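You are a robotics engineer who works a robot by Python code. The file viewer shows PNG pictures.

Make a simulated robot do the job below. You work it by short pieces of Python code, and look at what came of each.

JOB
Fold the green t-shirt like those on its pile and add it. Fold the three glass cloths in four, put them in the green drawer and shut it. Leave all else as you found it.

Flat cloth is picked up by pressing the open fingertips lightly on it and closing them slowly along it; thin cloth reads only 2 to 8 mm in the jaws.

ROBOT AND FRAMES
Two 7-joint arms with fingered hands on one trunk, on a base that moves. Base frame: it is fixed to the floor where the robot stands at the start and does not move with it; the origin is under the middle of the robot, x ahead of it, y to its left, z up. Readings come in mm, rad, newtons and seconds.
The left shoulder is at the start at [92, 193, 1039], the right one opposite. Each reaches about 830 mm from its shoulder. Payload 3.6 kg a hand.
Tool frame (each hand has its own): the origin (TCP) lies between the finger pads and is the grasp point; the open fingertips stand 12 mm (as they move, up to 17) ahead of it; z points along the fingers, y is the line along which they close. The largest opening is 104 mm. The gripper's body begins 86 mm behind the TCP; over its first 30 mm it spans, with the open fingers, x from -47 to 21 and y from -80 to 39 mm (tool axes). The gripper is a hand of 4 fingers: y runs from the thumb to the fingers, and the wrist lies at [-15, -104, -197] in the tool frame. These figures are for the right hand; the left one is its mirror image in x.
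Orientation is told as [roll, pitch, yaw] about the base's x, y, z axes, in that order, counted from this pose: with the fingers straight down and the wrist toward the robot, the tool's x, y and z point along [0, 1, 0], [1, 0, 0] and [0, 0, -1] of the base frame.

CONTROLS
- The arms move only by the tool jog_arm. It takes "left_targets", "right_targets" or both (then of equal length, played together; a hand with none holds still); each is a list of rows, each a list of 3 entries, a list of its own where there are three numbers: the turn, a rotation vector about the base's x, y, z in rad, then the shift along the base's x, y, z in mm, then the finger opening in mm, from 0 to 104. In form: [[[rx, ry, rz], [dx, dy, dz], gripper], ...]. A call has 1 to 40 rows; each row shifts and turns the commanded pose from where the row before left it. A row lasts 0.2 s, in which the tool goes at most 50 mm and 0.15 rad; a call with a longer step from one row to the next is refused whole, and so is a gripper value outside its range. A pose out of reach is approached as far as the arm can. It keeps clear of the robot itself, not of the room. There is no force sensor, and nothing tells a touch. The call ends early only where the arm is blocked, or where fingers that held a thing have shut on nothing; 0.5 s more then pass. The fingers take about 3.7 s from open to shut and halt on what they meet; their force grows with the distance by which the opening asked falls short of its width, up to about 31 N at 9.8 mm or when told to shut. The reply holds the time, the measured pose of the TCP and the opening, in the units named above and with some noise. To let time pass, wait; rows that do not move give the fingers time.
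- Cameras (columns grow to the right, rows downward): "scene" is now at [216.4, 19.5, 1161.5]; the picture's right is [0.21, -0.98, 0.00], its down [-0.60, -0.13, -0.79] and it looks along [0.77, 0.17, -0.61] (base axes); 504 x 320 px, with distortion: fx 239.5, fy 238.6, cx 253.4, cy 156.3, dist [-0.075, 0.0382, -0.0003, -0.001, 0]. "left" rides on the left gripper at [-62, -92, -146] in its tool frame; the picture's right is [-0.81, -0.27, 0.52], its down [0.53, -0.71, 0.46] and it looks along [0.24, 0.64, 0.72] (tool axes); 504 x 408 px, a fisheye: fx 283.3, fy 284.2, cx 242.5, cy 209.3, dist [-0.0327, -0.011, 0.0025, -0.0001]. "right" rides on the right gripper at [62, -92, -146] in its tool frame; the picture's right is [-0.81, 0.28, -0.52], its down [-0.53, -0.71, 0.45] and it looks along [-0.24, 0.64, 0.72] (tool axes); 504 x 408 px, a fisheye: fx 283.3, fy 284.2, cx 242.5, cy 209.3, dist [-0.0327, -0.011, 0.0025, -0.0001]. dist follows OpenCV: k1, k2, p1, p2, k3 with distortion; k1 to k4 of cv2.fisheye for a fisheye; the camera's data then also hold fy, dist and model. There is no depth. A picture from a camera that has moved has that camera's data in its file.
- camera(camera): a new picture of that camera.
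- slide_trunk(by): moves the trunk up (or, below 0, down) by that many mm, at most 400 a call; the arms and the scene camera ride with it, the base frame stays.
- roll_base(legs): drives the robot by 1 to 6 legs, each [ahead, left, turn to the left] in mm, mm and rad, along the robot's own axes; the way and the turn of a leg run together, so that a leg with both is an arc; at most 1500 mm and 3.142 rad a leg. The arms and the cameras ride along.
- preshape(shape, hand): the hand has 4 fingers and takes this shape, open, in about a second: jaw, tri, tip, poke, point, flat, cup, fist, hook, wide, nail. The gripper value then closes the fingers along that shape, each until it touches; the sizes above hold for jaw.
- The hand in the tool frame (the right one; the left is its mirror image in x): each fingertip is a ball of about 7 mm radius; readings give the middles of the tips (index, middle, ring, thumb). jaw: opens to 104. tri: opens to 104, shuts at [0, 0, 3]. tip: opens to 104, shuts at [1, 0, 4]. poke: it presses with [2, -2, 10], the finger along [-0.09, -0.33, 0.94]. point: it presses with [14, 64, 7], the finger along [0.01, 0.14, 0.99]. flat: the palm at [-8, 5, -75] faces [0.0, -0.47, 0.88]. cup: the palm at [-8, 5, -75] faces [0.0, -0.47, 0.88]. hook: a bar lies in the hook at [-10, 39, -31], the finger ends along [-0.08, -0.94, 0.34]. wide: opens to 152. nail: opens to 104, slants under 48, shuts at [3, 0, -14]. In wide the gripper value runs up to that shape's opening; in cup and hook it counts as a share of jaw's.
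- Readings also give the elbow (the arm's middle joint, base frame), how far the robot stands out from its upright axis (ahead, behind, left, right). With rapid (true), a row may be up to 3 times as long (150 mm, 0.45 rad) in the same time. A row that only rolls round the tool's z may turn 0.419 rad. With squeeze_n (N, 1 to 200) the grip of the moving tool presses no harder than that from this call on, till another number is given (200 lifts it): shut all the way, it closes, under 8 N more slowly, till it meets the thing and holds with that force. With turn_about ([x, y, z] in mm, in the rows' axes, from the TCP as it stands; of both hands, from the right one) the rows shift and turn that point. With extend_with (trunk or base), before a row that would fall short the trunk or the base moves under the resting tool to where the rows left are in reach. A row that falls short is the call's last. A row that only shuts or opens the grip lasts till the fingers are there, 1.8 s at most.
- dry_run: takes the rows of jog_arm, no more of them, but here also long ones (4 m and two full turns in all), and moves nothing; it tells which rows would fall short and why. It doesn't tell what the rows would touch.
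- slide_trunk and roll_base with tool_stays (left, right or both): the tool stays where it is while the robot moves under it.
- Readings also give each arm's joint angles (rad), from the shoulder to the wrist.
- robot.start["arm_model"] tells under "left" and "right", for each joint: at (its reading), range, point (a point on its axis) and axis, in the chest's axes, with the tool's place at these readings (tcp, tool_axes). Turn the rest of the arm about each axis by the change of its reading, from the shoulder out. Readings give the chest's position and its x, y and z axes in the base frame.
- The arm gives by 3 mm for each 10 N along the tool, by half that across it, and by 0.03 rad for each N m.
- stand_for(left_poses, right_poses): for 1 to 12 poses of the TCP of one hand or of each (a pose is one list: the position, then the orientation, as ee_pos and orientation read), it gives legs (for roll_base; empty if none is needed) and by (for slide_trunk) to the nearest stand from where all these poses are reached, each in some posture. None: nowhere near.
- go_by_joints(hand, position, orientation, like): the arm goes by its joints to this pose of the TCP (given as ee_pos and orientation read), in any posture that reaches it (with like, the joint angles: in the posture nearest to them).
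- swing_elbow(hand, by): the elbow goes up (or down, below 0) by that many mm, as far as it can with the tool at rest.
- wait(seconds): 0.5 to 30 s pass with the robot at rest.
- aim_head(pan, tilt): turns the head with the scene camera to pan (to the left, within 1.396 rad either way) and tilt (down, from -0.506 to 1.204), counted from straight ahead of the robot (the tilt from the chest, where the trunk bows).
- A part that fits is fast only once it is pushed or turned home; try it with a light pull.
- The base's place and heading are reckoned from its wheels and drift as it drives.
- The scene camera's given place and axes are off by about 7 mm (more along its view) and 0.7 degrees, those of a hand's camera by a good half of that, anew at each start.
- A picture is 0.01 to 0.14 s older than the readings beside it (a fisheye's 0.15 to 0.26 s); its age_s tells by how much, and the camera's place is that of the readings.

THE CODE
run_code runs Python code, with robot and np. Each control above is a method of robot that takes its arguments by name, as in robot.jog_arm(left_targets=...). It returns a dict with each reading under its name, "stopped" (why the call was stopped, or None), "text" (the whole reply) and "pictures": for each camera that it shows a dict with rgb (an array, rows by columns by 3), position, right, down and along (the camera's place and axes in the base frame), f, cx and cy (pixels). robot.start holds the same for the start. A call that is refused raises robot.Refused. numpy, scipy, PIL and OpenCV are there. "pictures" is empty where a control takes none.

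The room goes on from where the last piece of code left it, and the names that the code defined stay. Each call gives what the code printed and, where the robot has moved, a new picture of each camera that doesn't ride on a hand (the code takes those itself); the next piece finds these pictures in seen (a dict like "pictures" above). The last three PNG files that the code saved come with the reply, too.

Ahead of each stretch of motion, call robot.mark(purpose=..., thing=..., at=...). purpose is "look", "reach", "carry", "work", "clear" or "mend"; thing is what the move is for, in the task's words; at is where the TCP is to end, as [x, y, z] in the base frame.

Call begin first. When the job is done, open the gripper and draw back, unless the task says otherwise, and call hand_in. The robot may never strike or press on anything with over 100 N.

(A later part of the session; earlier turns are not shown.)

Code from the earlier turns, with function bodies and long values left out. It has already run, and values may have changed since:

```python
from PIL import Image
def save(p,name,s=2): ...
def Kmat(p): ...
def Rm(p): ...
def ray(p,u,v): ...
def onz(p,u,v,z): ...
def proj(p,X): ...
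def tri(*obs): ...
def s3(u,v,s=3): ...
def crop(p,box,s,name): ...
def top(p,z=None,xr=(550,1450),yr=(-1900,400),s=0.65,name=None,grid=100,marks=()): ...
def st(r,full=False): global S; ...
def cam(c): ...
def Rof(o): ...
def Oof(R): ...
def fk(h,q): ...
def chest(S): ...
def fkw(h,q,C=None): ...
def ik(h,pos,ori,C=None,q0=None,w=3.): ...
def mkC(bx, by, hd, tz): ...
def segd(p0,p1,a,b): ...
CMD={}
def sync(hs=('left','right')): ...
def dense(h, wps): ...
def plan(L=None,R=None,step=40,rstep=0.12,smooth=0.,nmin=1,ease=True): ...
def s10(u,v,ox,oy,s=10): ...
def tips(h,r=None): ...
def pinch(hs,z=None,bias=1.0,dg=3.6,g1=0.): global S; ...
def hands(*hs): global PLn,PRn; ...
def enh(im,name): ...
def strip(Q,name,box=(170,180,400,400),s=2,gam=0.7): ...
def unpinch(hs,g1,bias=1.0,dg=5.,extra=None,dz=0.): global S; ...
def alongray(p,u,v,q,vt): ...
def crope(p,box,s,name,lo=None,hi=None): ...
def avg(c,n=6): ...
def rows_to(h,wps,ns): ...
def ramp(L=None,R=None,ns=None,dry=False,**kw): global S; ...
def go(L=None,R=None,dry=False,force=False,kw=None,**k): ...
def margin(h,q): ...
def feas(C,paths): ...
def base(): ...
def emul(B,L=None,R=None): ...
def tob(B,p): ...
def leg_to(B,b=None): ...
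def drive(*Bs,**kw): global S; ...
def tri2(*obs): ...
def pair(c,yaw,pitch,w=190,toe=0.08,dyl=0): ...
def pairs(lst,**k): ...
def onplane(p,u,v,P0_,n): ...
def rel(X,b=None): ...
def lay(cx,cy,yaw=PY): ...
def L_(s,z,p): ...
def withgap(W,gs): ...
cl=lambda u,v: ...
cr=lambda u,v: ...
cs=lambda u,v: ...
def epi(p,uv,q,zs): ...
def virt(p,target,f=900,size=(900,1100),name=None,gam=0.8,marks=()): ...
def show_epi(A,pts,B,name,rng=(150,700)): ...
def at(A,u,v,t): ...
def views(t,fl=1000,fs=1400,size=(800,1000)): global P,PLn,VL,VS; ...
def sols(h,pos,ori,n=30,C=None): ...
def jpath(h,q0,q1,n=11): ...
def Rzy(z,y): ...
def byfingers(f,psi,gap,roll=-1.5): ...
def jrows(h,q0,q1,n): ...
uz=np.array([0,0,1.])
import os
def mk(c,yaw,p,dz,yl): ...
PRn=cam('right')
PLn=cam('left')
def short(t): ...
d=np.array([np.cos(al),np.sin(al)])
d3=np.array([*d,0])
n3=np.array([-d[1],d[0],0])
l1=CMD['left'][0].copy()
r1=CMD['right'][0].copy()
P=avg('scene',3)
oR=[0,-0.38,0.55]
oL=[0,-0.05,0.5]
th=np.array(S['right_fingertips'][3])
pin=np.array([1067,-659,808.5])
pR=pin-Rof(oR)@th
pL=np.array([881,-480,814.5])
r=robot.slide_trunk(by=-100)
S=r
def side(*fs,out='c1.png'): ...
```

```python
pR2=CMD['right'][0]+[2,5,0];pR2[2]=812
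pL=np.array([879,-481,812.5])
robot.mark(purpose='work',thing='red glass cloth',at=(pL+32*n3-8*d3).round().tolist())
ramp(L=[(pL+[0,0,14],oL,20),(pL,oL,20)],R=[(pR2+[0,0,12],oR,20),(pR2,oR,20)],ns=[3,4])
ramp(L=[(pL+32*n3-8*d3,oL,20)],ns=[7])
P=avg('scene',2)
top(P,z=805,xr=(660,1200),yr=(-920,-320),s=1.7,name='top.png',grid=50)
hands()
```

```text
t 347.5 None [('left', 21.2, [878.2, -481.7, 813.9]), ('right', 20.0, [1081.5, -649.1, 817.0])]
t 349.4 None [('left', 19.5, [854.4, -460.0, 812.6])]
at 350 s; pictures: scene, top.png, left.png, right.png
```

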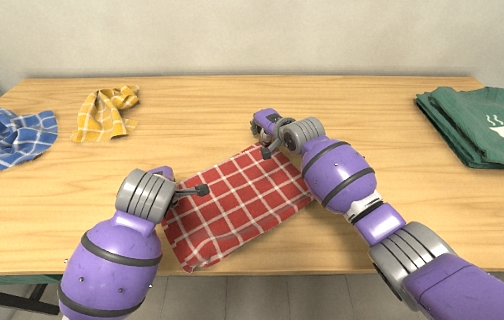

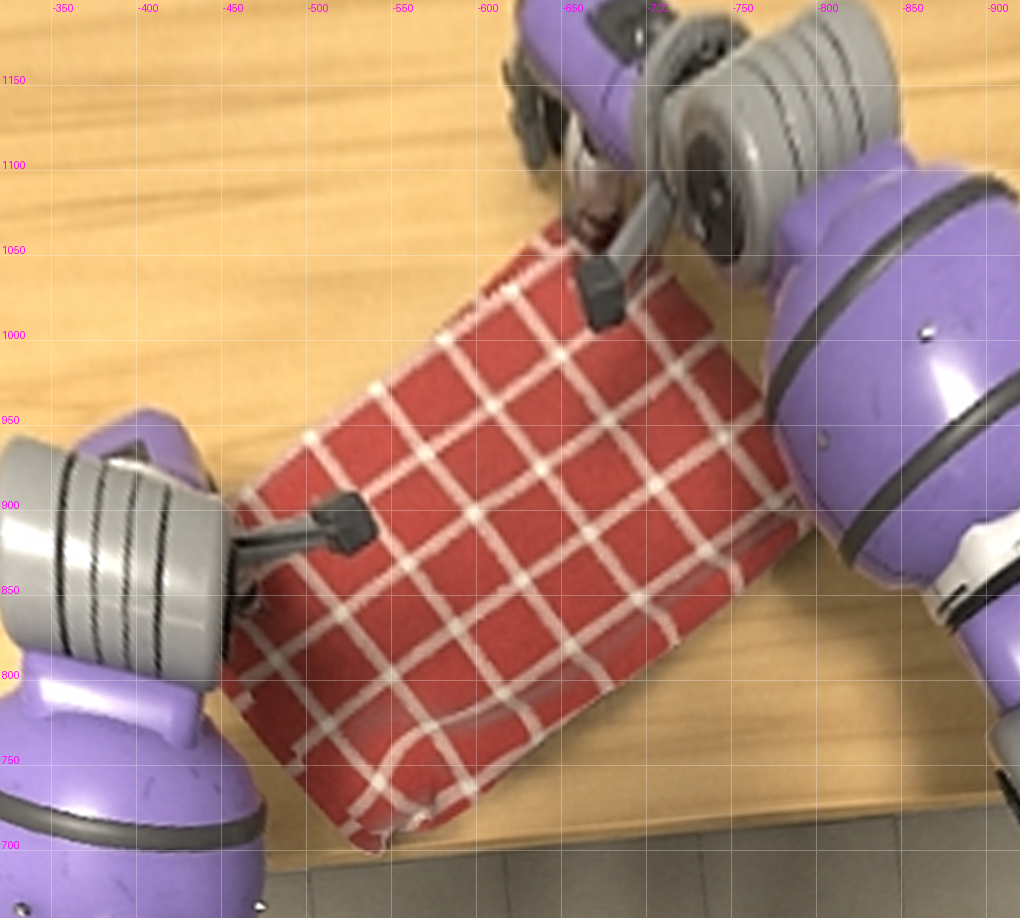

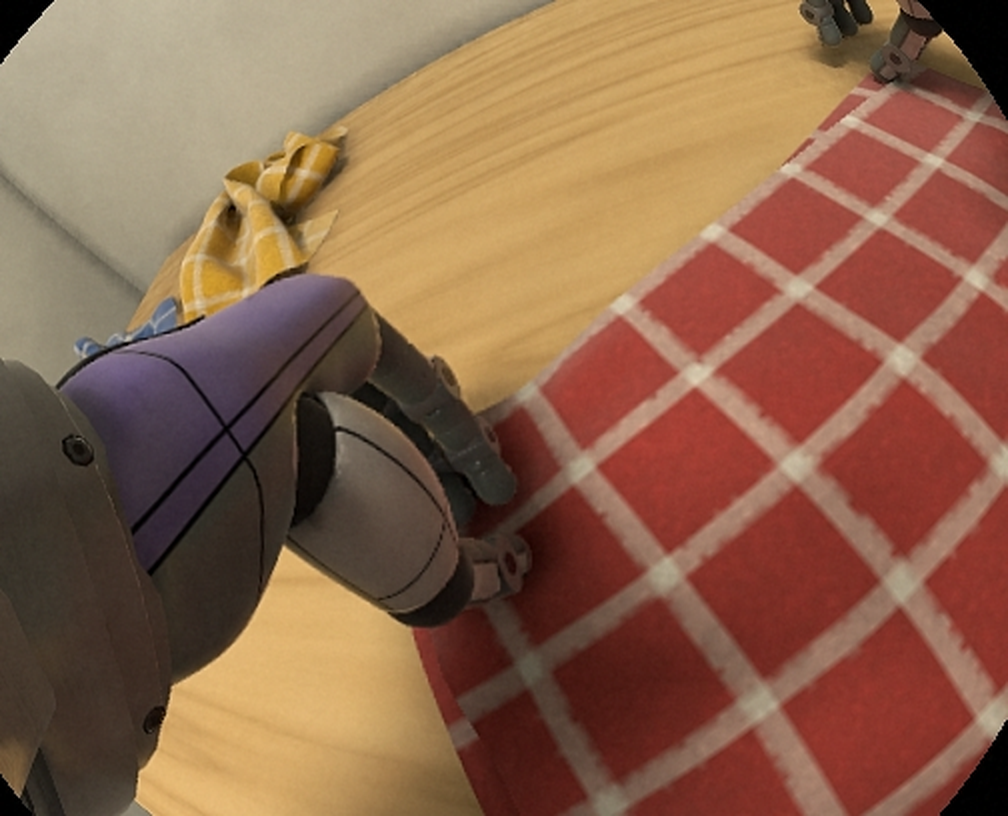

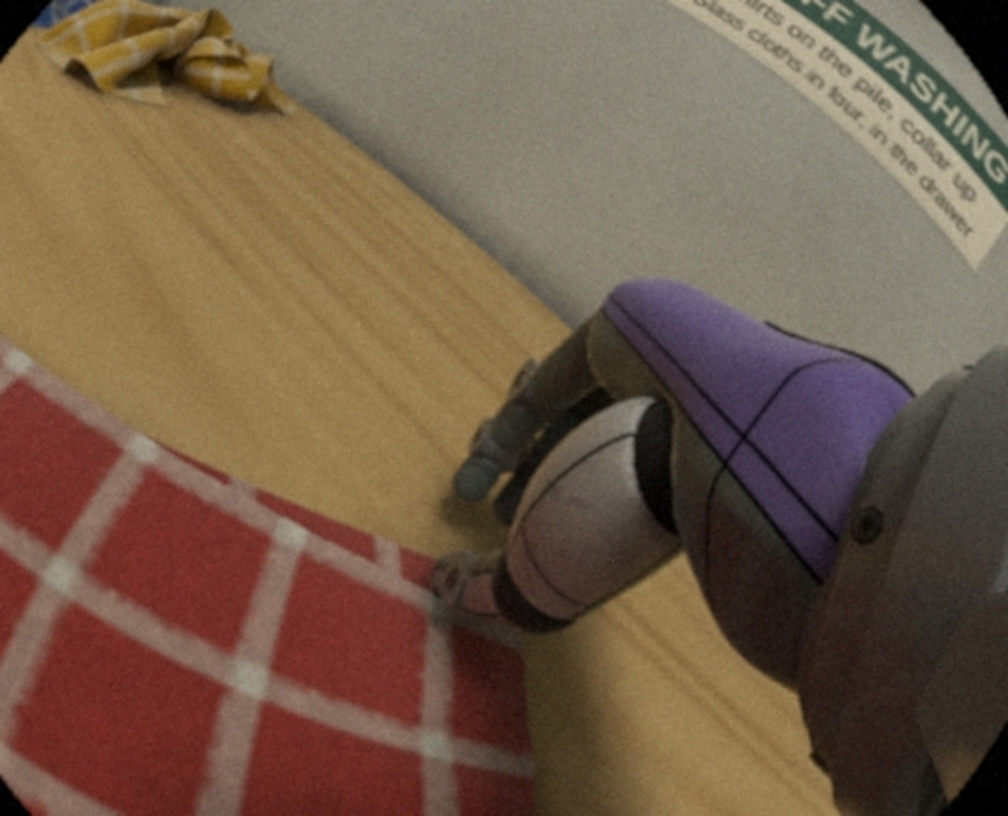

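```python
pl=CMD['left'][0].copy();pr=CMD['right'][0].copy()
C=np.array([908,-603,0.]);a2=0.66-np.pi/2
Wh=withgap(pairs([((*C[:2],872),a2,-0.03)],w=178,toe=0.08),[56])
ramp(L=[(pl+7*n3,oL,20),(pl+7*n3+[0,0,45],oL,24)],R=[(pr,oR,20),(pr+[0,0,45],oR,24)],ns=[2,3])
robot.mark(purpose='reach',thing='red glass cloth',at=Wh['L'][0][0].round().tolist())
Lw=[((900,-470,890),[0,-0.05,-0.2],40)]+Wh['L'];Rw=[((930,-720,890),[0,-0.15,-0.1],40)]+Wh['R']
go(L=Lw,R=Rw,dry=True,step=35)
```

```text
t 351.1 None [('left', 25.0, [850.1, -453.5, 856.9]), ('right', 24.5, [1081.4, -649.7, 855.7])]
rows 14 every row is in reach
left fingertips at the last pose, as now bent (base frame): [[984.0, -568.0, 868.0], [998.0, -559.0, 868.0], [1013.0, -550.0, 872.0], [968.0, -532.0, 867.0]]
right fingertips at the last pose, as now bent (base frame): [[854.0, -667.0, 867.0], [842.0, -679.0, 867.0], [829.0, -690.0, 871.0], [824.0, -643.0, 867.0]]
at 351 s; pictures: scene
```

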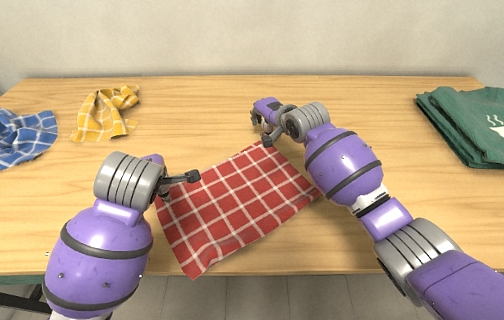

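```python
P=avg('scene',3);P1=P
top(P,z=805,xr=(660,1200),yr=(-920,-320),s=1.7,name='top.png',grid=50,marks=[Wh['L'][0][0],Wh['R'][0][0]])
hands()
```

```text
at 351 s; pictures: top.png, left.png, right.png
```

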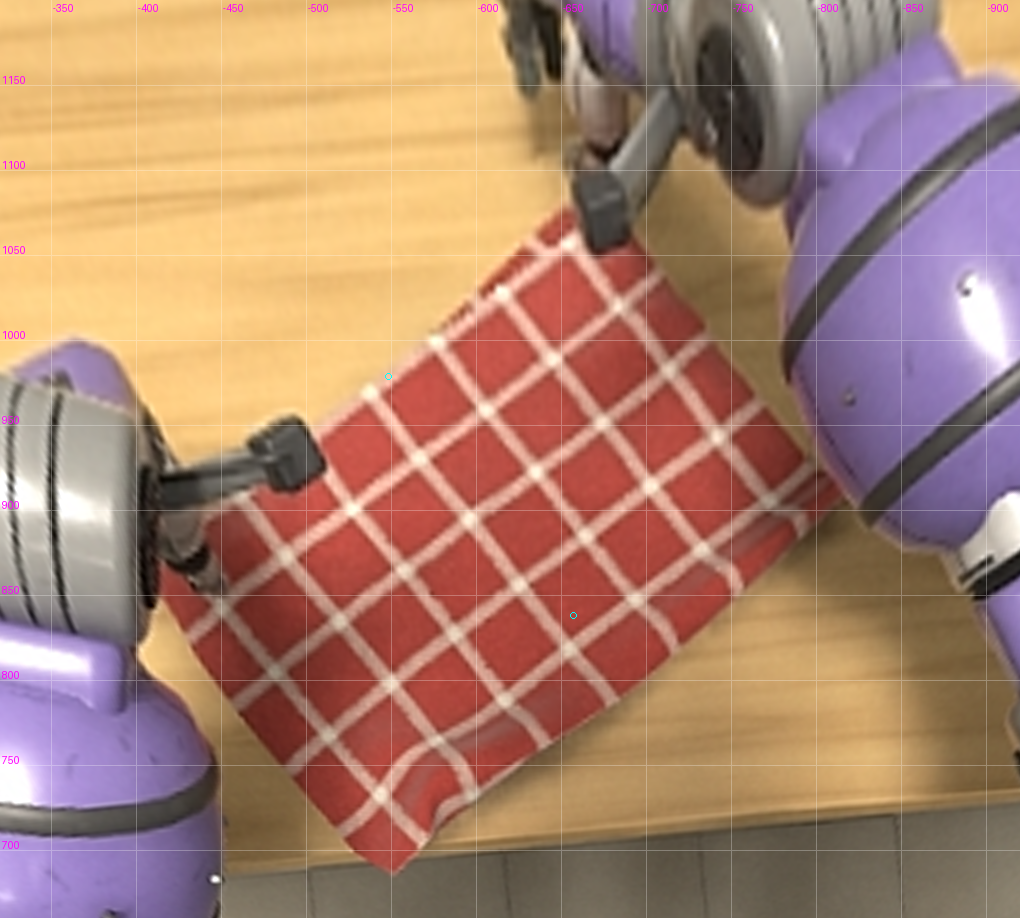

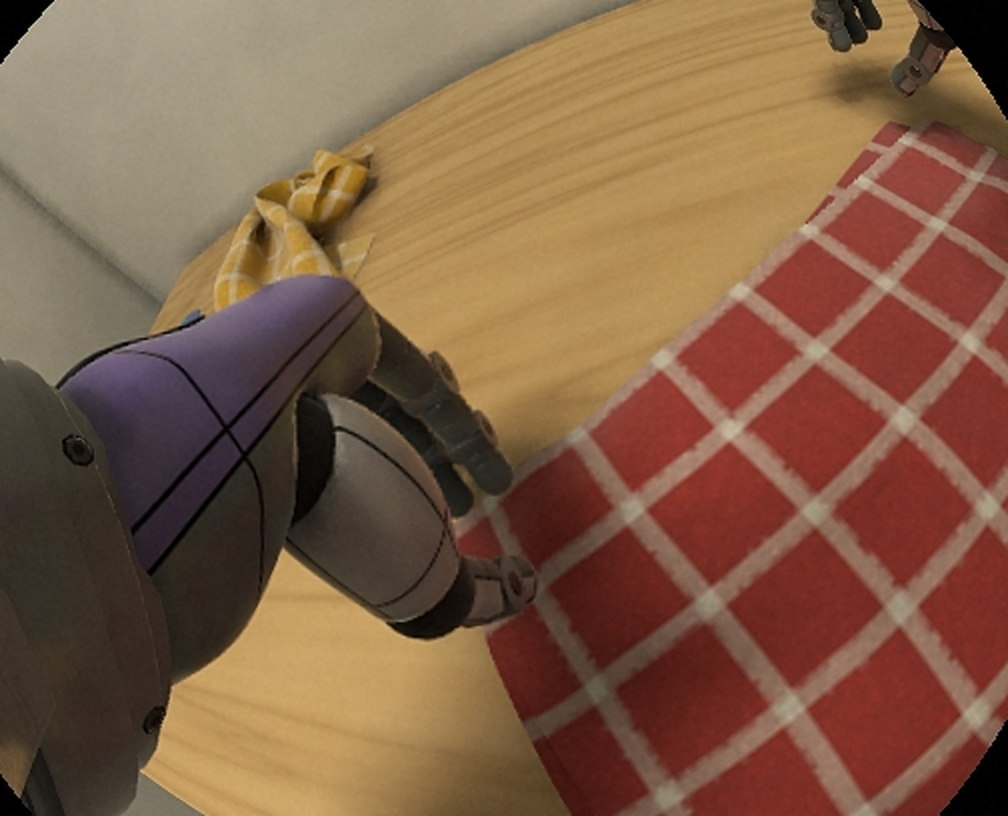

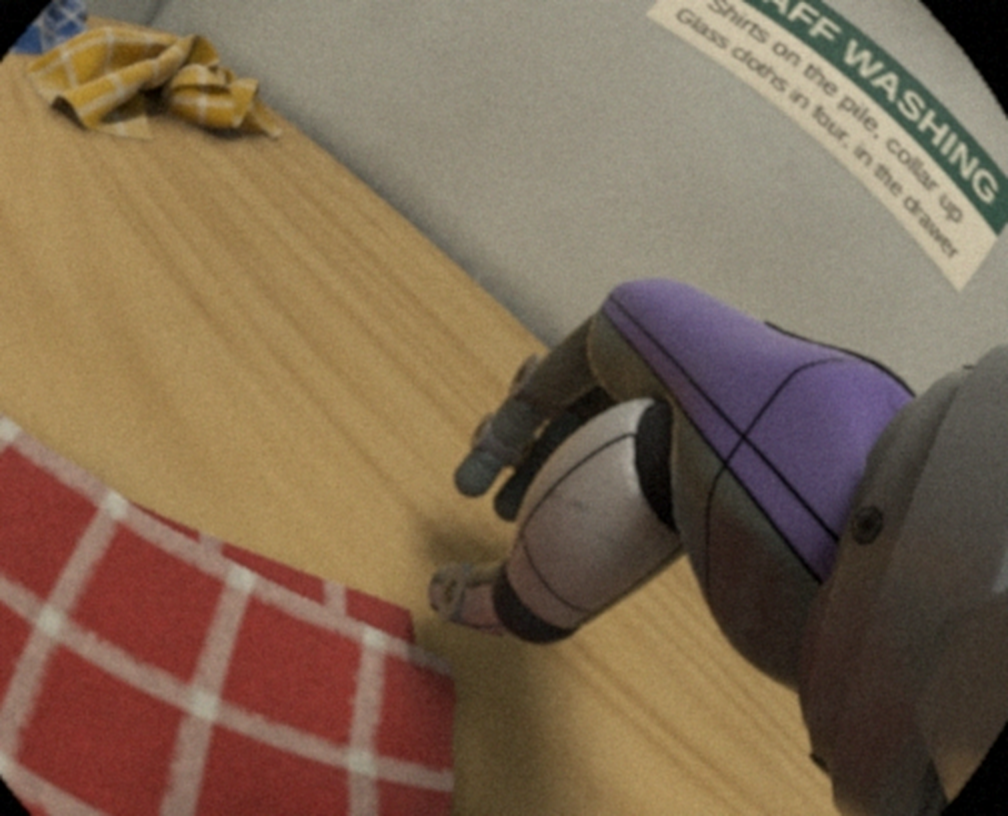

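```python
a2=0.662-np.pi/2;C=np.array([879.5,-606.5])
Wh=withgap(pairs([((*C,856),a2,-0.03)],w=172,toe=0.1),[54])
Lw=[((890,-470,885),[0,-0.05,-0.2],40)]+Wh['L'];Rw=[((920,-720,885),[0,-0.15,-0.1],40)]+Wh['R']
go(L=Lw,R=Rw,step=35)
hands()
A=top(PLn,z=805,xr=(860,1020),yr=(-640,-460),s=3,name='a.png',grid=20,marks=list(tips('left'))+[S['left_ee_pos']])
B=top(PRn,z=806,xr=(740,900),yr=(-740,-560),s=3,name='b.png',grid=20,marks=list(tips('right'))+[S['right_ee_pos']])
side('a.png','b.png');st(S)
```

```text
t 356.3 rows 14 err {'left': [-0.3, -1.2, -0.5], 'right': [-0.2, -0.2, -1.6]} gaps 52.5 52.5
t 356.3 stopped None
left [947.0, -554.8, 855.5] [0.005, -0.035, -1.009] gap 52.5 q [1.056, 0.382, -0.436, 1.562, 0.991, -1.398, -0.621] elb [634.0, -375.0, 964.0]
right [811.5, -659.6, 854.4] [0.002, -0.03, -0.812] gap 52.5 q [1.904, 0.091, -1.932, 1.888, 1.079, -1.89, 2.758] elb [798.0, -854.1, 1143.0]
base [407.9, -695.0, 0.085] out [610.0, 260.0, 370.0, 260.0] chest [454.9, -689.4, 1200.4] [0.8942, 0.0783, -0.4407] trunk [-424.0, 112.0]
at 356 s; pictures: scene, left.png, right.png, c1.png
```

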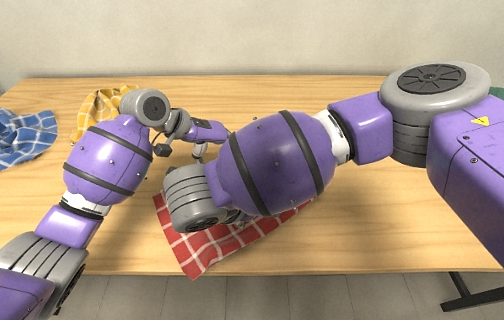

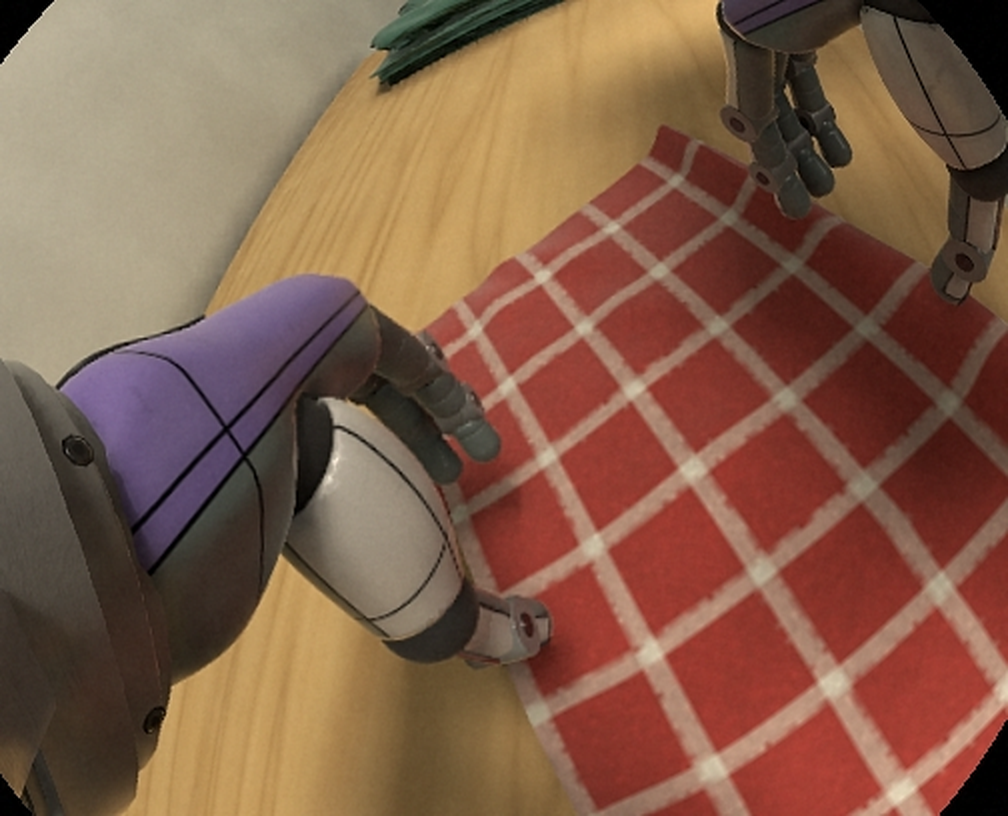

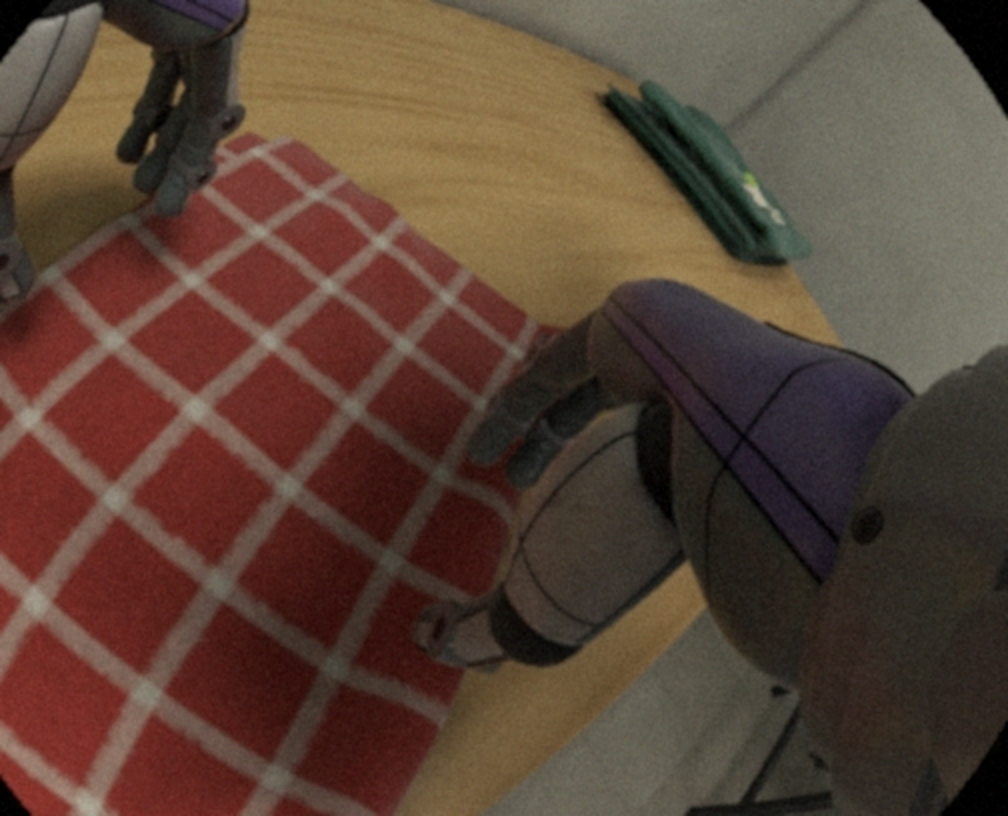

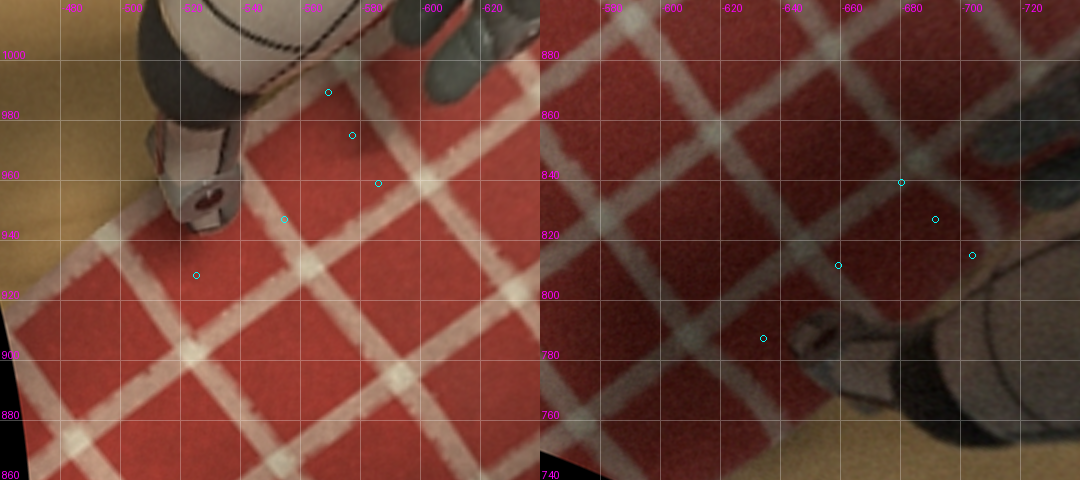

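```python
d3=np.array([np.cos(.662),np.sin(.662),0]);n3=np.array([-d3[1],d3[0],0])
pl=CMD['left'][0]+3*n3;pr=CMD['right'][0]+6*n3+3*d3
oL=Wh['L'][0][1];oR=Wh['R'][0][1]
ramp(L=[((*pl[:2],826),oL,54),((*pl[:2],811),oL,54)],R=[((*pr[:2],826),oR,54),((*pr[:2],811),oR,54)],ns=[3,3])
pinch(['left','right'],bias=-1,dg=3.6)
hands()
```

```text
t 358.0 None [('left', 53.0, [945.7, -552.4, 813.7]), ('right', 53.0, [810.3, -651.9, 813.4])]
t 361.7 None [('left', 0.0, [931.7, -532.7, 814.1]), ('right', 11.8, [793.3, -634.3, 812.1])]
at 362 s; pictures: scene, left.png, right.png
```

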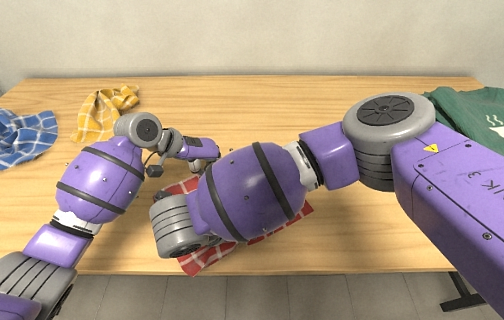

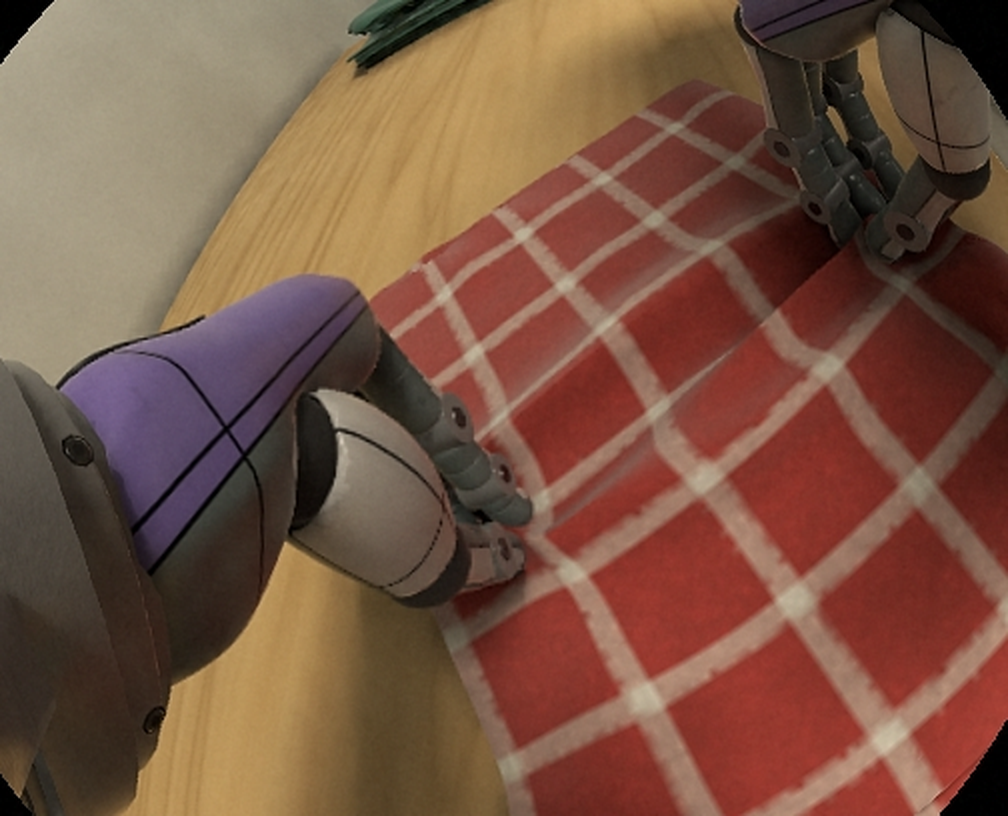

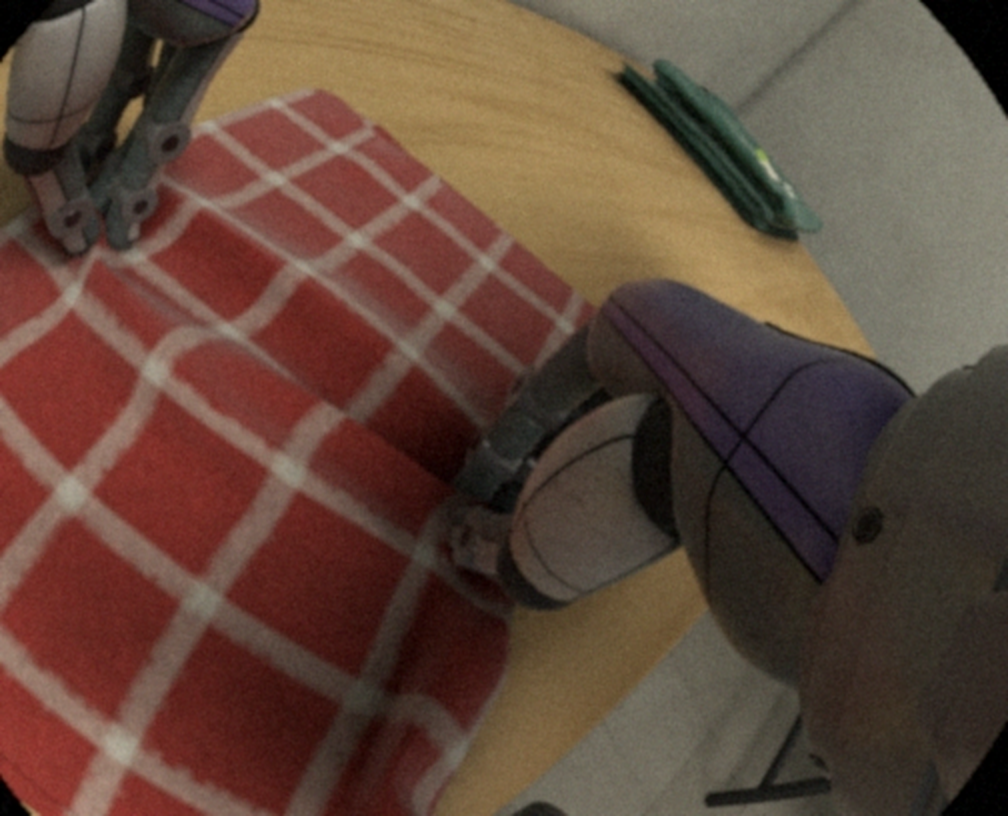

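```python
PLn=avg('left',2);PRn=avg('right',3)
top(PLn,z=805,xr=(720,1040),yr=(-760,-440),s=3,name='a.png',grid=20,marks=list(tips('right'))+list(tips('left')))
crope(PLn,(340,60,504,190),6,'b.png')
print(tips('right'),tips('left'),S['right_fingertips'],S['left_fingertips'])
```

```text
[[ 806.  -638.9  809.5]
 [ 794.9 -651.4  810.3]
 [ 780.4 -660.4  812.4]
 [ 793.3 -630.8  811.9]] [[ 927.4 -540.5  809.5]
 [ 943.1 -529.   810.4]
 [ 955.1 -517.9  813.9]
 [ 927.5 -524.   810.5]] [[6.0, 12.0, 3.1], [-10.6, 13.5, 2.2], [-27.3, 10.1, -0.1], [2.4, -2.5, 0.1]] [[-7.8, 4.1, 4.7], [11.6, 2.8, 3.9], [27.7, 0.0, 0.3], [1.1, -9.7, 3.2]]
at 362 s; pictures: a.png, b.png
```

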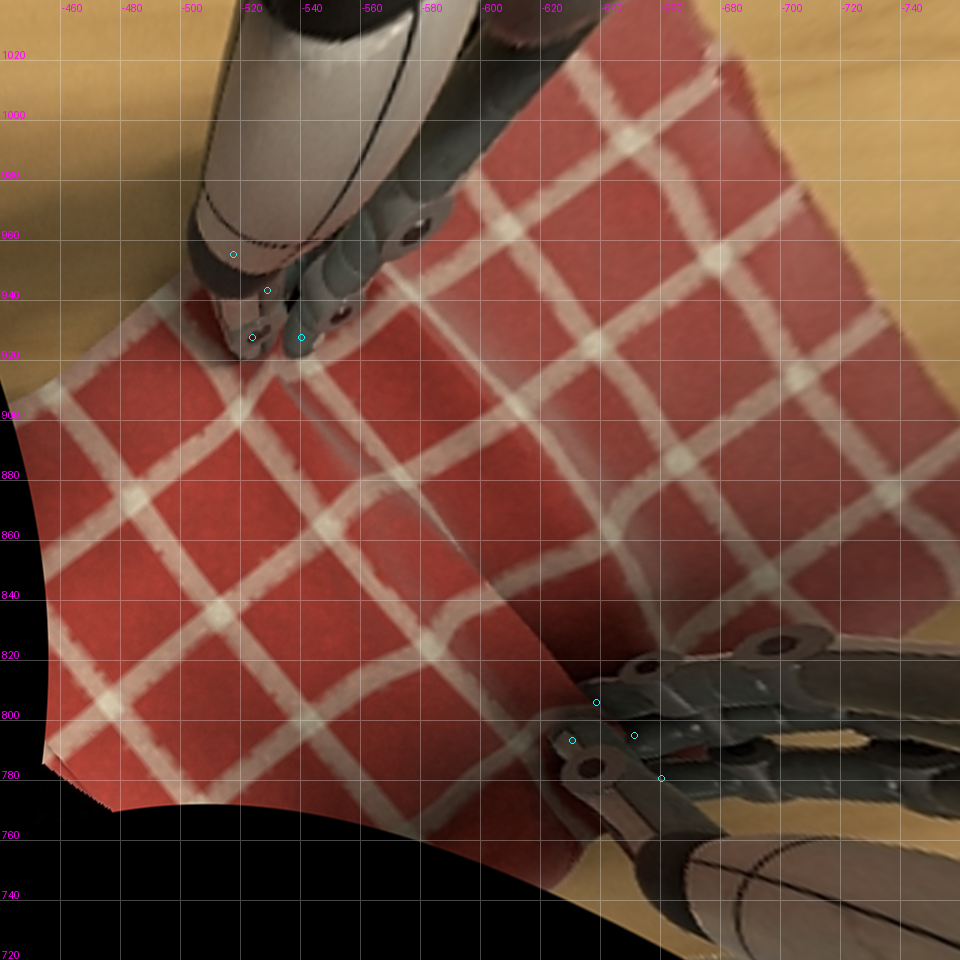

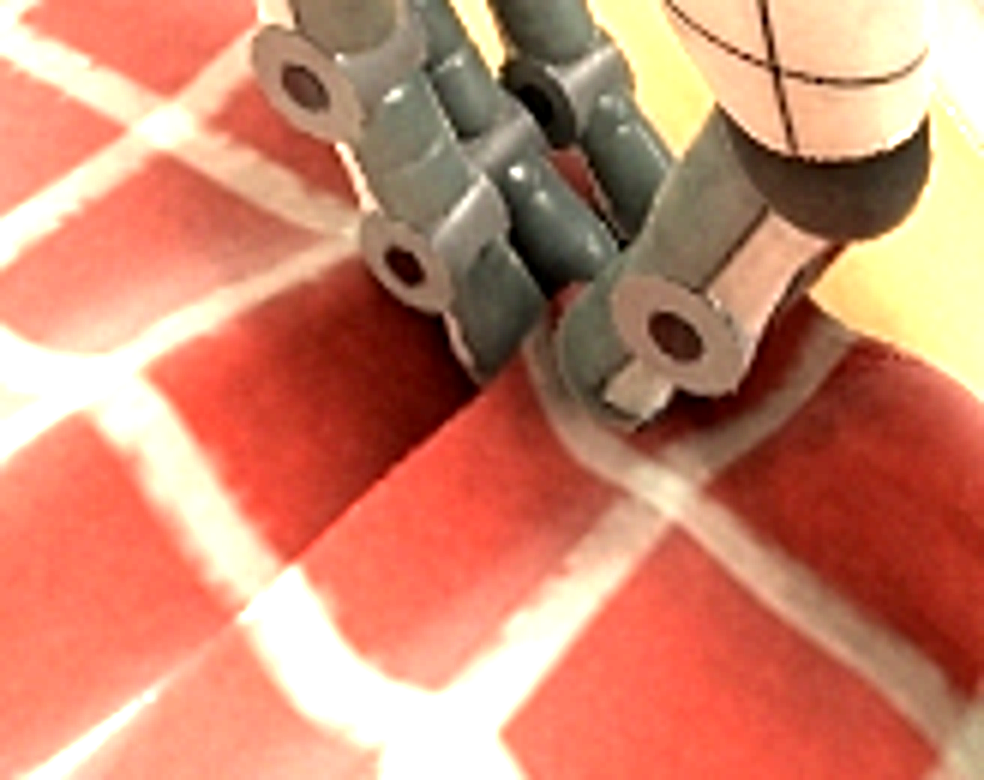

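```python
robot.mark(purpose='mend',thing='red glass cloth',at=(CMD['right'][0]-170*n3).round().tolist())
unpinch(['left','right'],54,bias=-1,dg=6,dz=1.5)
pl=CMD['left'][0].copy();pr=CMD['right'][0].copy()
ramp(L=[(pl+[0,0,25],oL,54),(pl-140*n3+[0,0,48],oL,50)],R=[(pr+[0,0,25],oR,54),(pr-140*n3+[0,0,48],oR,50)],ns=[2,5])
hands()
A=top(PLn,z=805,xr=(940,1120),yr=(-760,-560),s=2.7,name='a.png',grid=20,marks=list(tips('left'))+[S['left_ee_pos']])
B=top(PRn,z=806,xr=(820,1000),yr=(-880,-680),s=2.7,name='b.png',grid=20,marks=list(tips('right'))+[S['right_ee_pos']])
side('a.png','b.png');st(S)
```

```text
t 364.1 None [('left', 59.8, [945.9, -554.9, 813.2]), ('right', 49.5, [806.3, -648.5, 813.9])]
t 366.7 None [('left', 51.0, [1031.6, -664.1, 860.2]), ('right', 47.8, [892.5, -760.0, 858.9])]
t 366.7 stopped None
left [1031.6, -664.1, 860.2] [0.0, -0.031, -1.009] gap 51.0 q [1.346, 0.052, -0.564, 1.026, 0.878, -1.248, -0.663] elb [713.0, -472.0, 1016.0]
right [892.5, -760.0, 858.9] [0.002, -0.03, -0.811] gap 47.8 q [2.007, 0.41, -2.018, 1.913, 0.976, -1.689, 2.512] elb [793.1, -953.0, 1175.0]
base [407.8, -694.9, 0.085] out [680.0, 260.0, 270.0, 360.0] chest [454.4, -688.7, 1201.7] [0.8953, 0.0782, -0.4386] trunk [-424.0, 112.0]
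at 367 s; pictures: scene, left.png, right.png, c1.png
```

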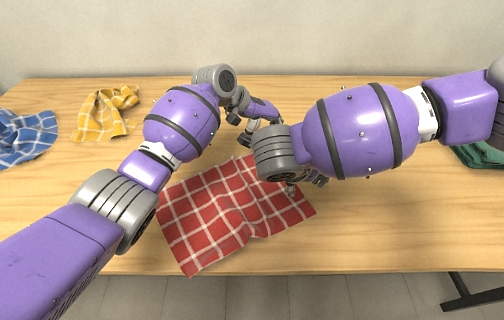

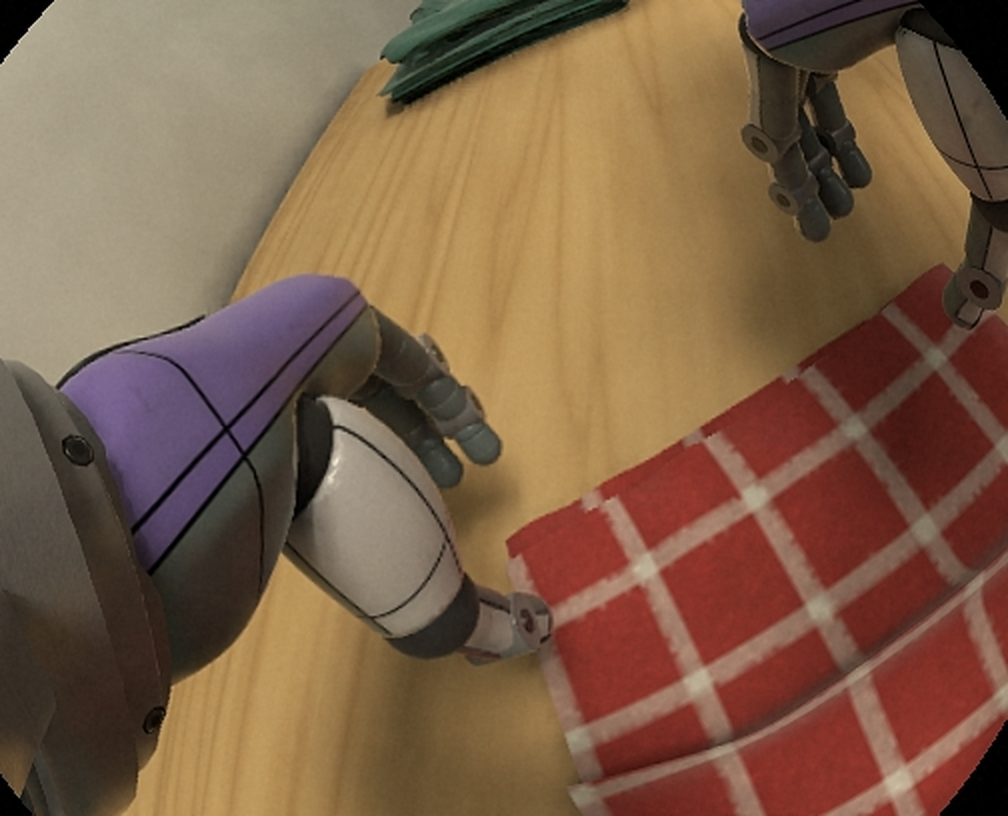

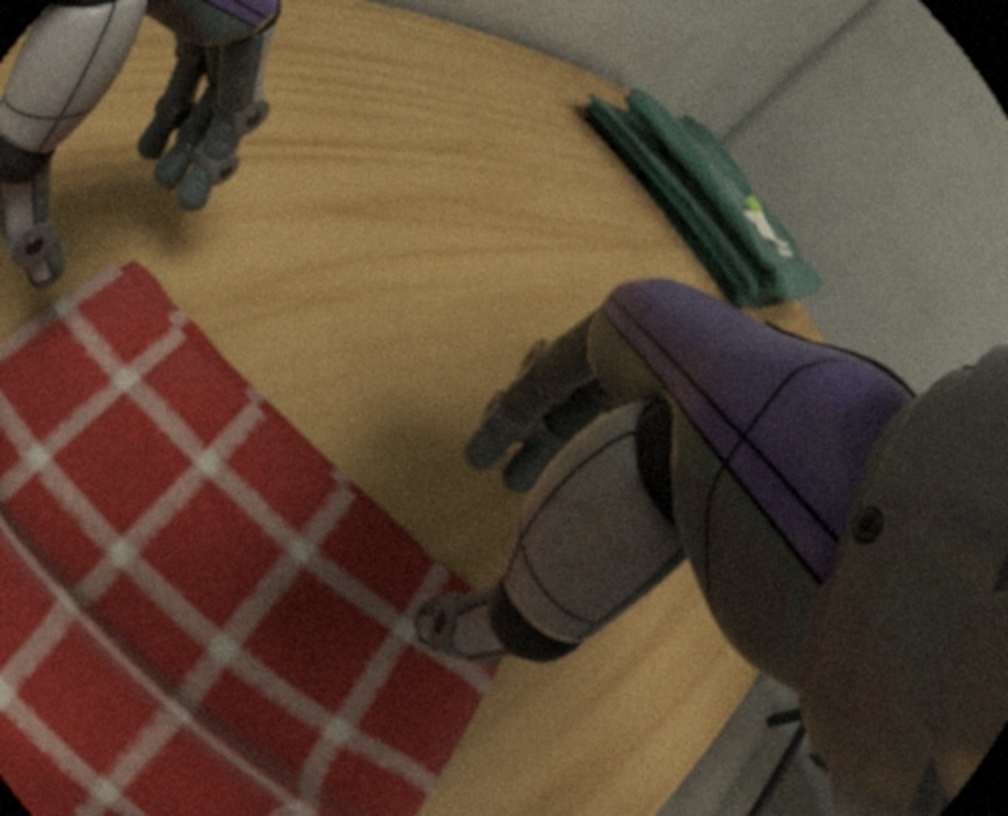

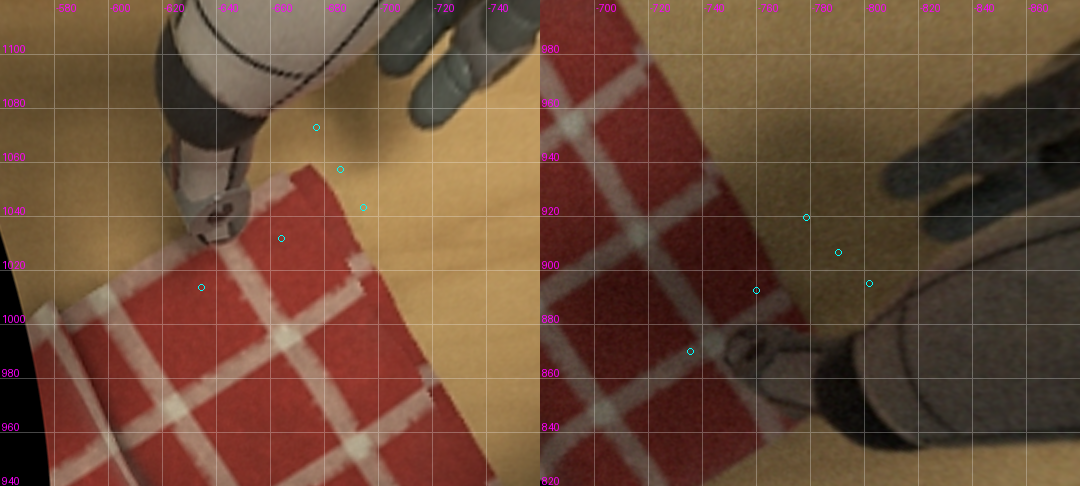

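```python
d3=np.array([np.cos(.53),np.sin(.53),0]);n3=np.array([-d3[1],d3[0],0])
pl=CMD['left'][0]-8*d3-1*n3;pr=CMD['right'][0]+8*n3-6*d3
oL=[0,0.025,-1.1];oR=[0,0.025,-0.92]
robot.mark(purpose='reach',thing='red glass cloth',at=[*pr[:2].round().tolist(),810])
ramp(L=[((*pl[:2],826),oL,50),((*pl[:2],809.5),oL,50)],R=[((*pr[:2],826),oR,50),((*pr[:2],809.5),oR,50)],ns=[3,3])
print(tips('left'),tips('right'))
pinch(['left','right'],bias=-1,dg=3.6)
hands()
```

```text
t 368.3 None [('left', 50.5, [1025.8, -669.8, 812.6]), ('right', 48.2, [883.8, -756.2, 812.9])]
[[1034.6 -699.8  808.2]
 [1049.4 -693.8  808. ]
 [1065.6 -686.7  811.7]
 [1010.3 -638.9  809.9]] [[ 908.4 -777.5  808.2]
 [ 894.1 -788.1  808.3]
 [ 881.7 -798.3  811.6]
 [ 863.9 -729.6  810.6]]
t 371.8 None [('left', 8.5, [1015.1, -650.5, 811.8]), ('right', 12.2, [870.3, -738.7, 812.1])]
at 372 s; pictures: scene, left.png, right.png
```

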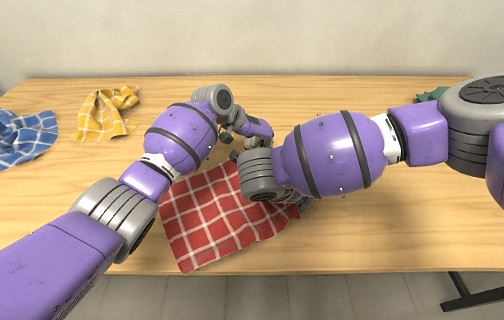

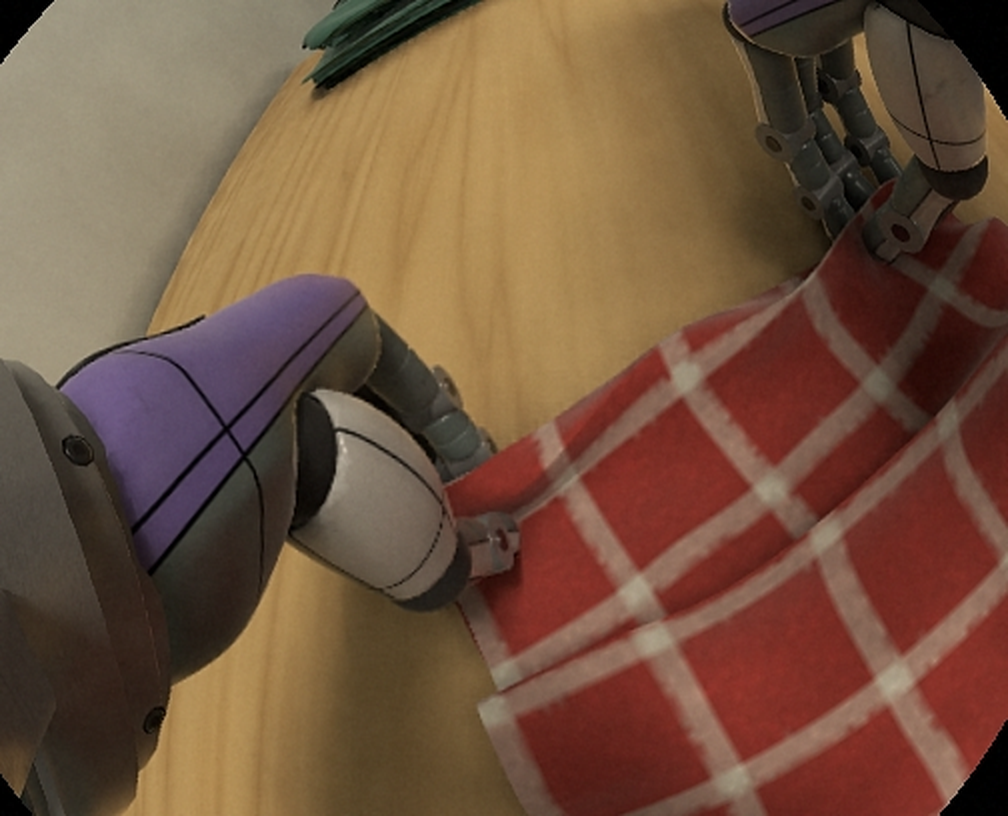

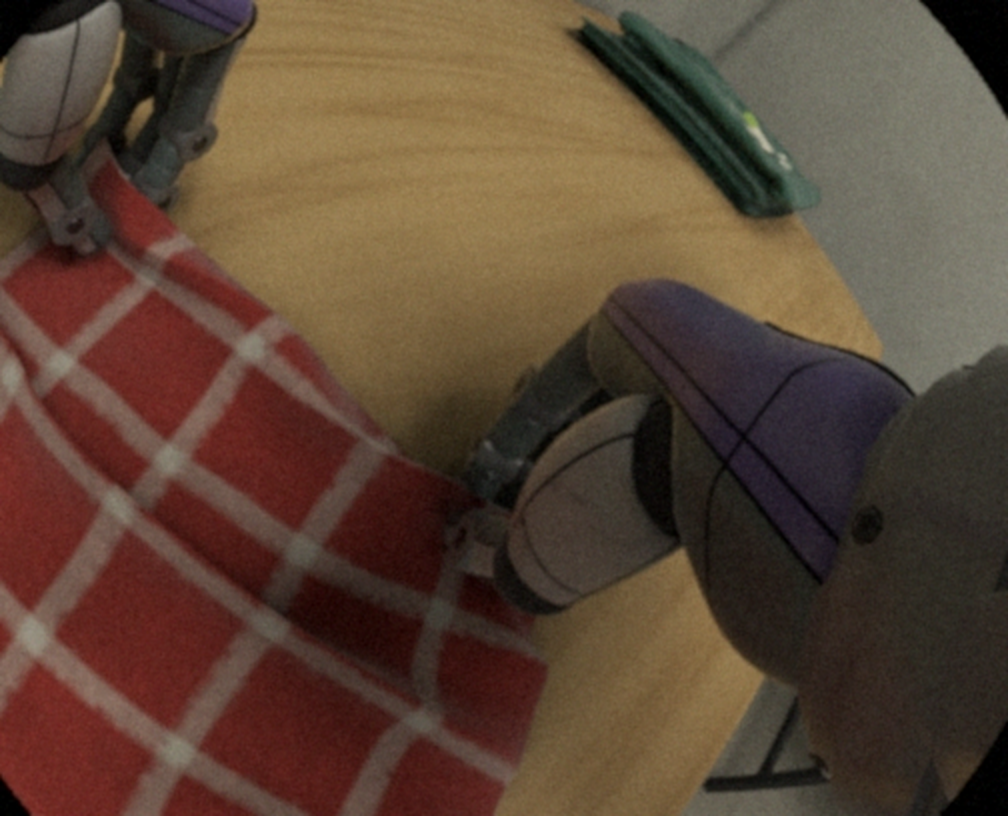

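```python
pl=CMD['left'][0].copy();pr=CMD['right'][0].copy();c0=(pl+pr)/2;w2=np.linalg.norm(pl-pr);y0=np.arctan2(*(pl-pr)[:2]*[-1,1]);print(c0,w2,y0)
W=withgap(pairs([(c0+30*n3+[0,0,110],y0,-0.1),(c0+50*n3+[0,0,300],y0+0.15,-0.3),((915,-640,1165),-0.45,-0.45),((915,-655,1165),0.085,-0.5)],w=w2,toe=0.09),[0]*4)
robot.mark(purpose='work',thing='red glass cloth',at=W['L'][-1][0].round().tolist())
go(**W,dry=True,step=25,rstep=0.1)
go(**{k:v[:1] for k,v in W.items()},step=22)
hands('left')
```

```text
[ 942.60899823 -692.21267555  809.5       ] 171.26528163382812 -1.0138304864878929
rows 24 every row is in reach
left fingertips at the last pose, as now bent (base frame): [[918.0, -577.0, 1165.0], [918.0, -560.0, 1166.0], [913.0, -543.0, 1166.0], [904.0, -572.0, 1161.0]]
right fingertips at the last pose, as now bent (base frame): [[932.0, -732.0, 1165.0], [935.0, -749.0, 1166.0], [934.0, -767.0, 1167.0], [918.0, -738.0, 1162.0]]
t 373.8 rows 7 err {'left': [-0.6, -1.9, -0.7], 'right': [-1.0, -0.2, -1.7]} gaps 5.8 6.0
at 374 s; pictures: scene, left.png
```

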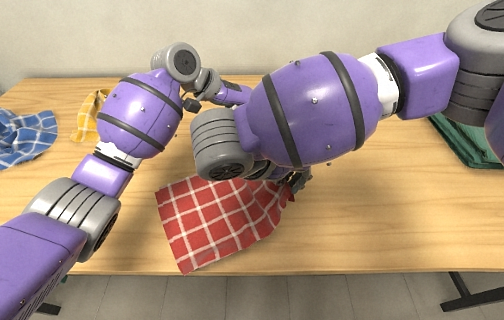

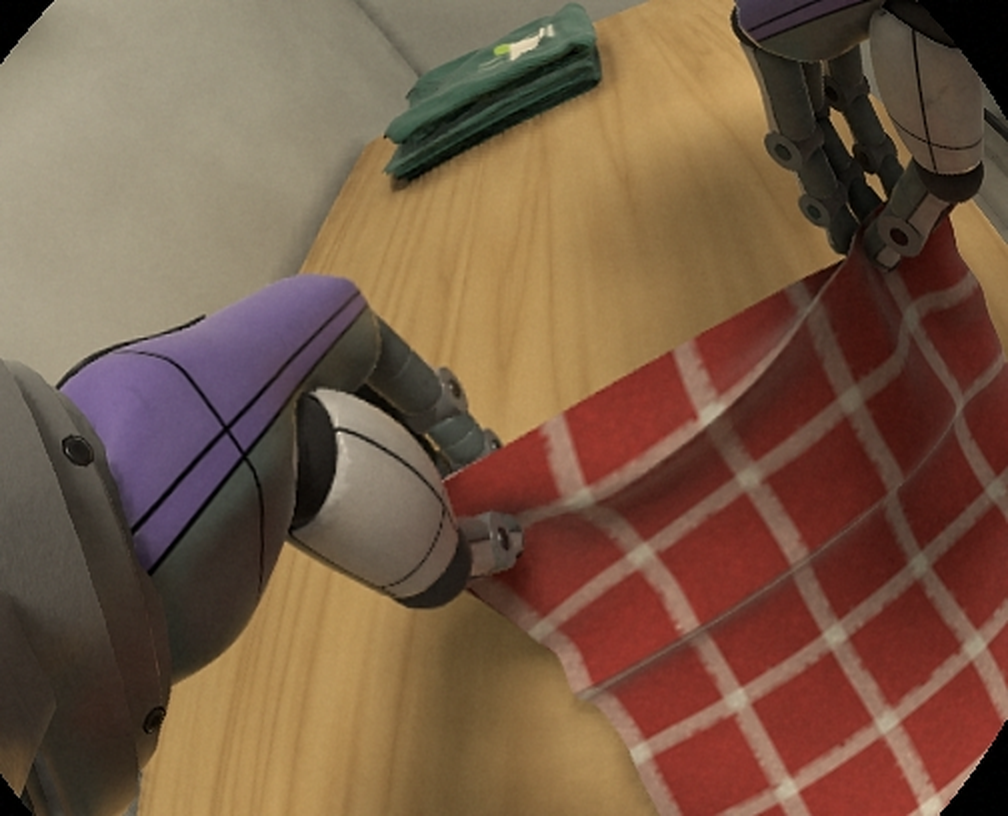

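```python
PRn=avg('right',3);save(PRn,'right.png')
```

```text
at 374 s; pictures: right.png
```

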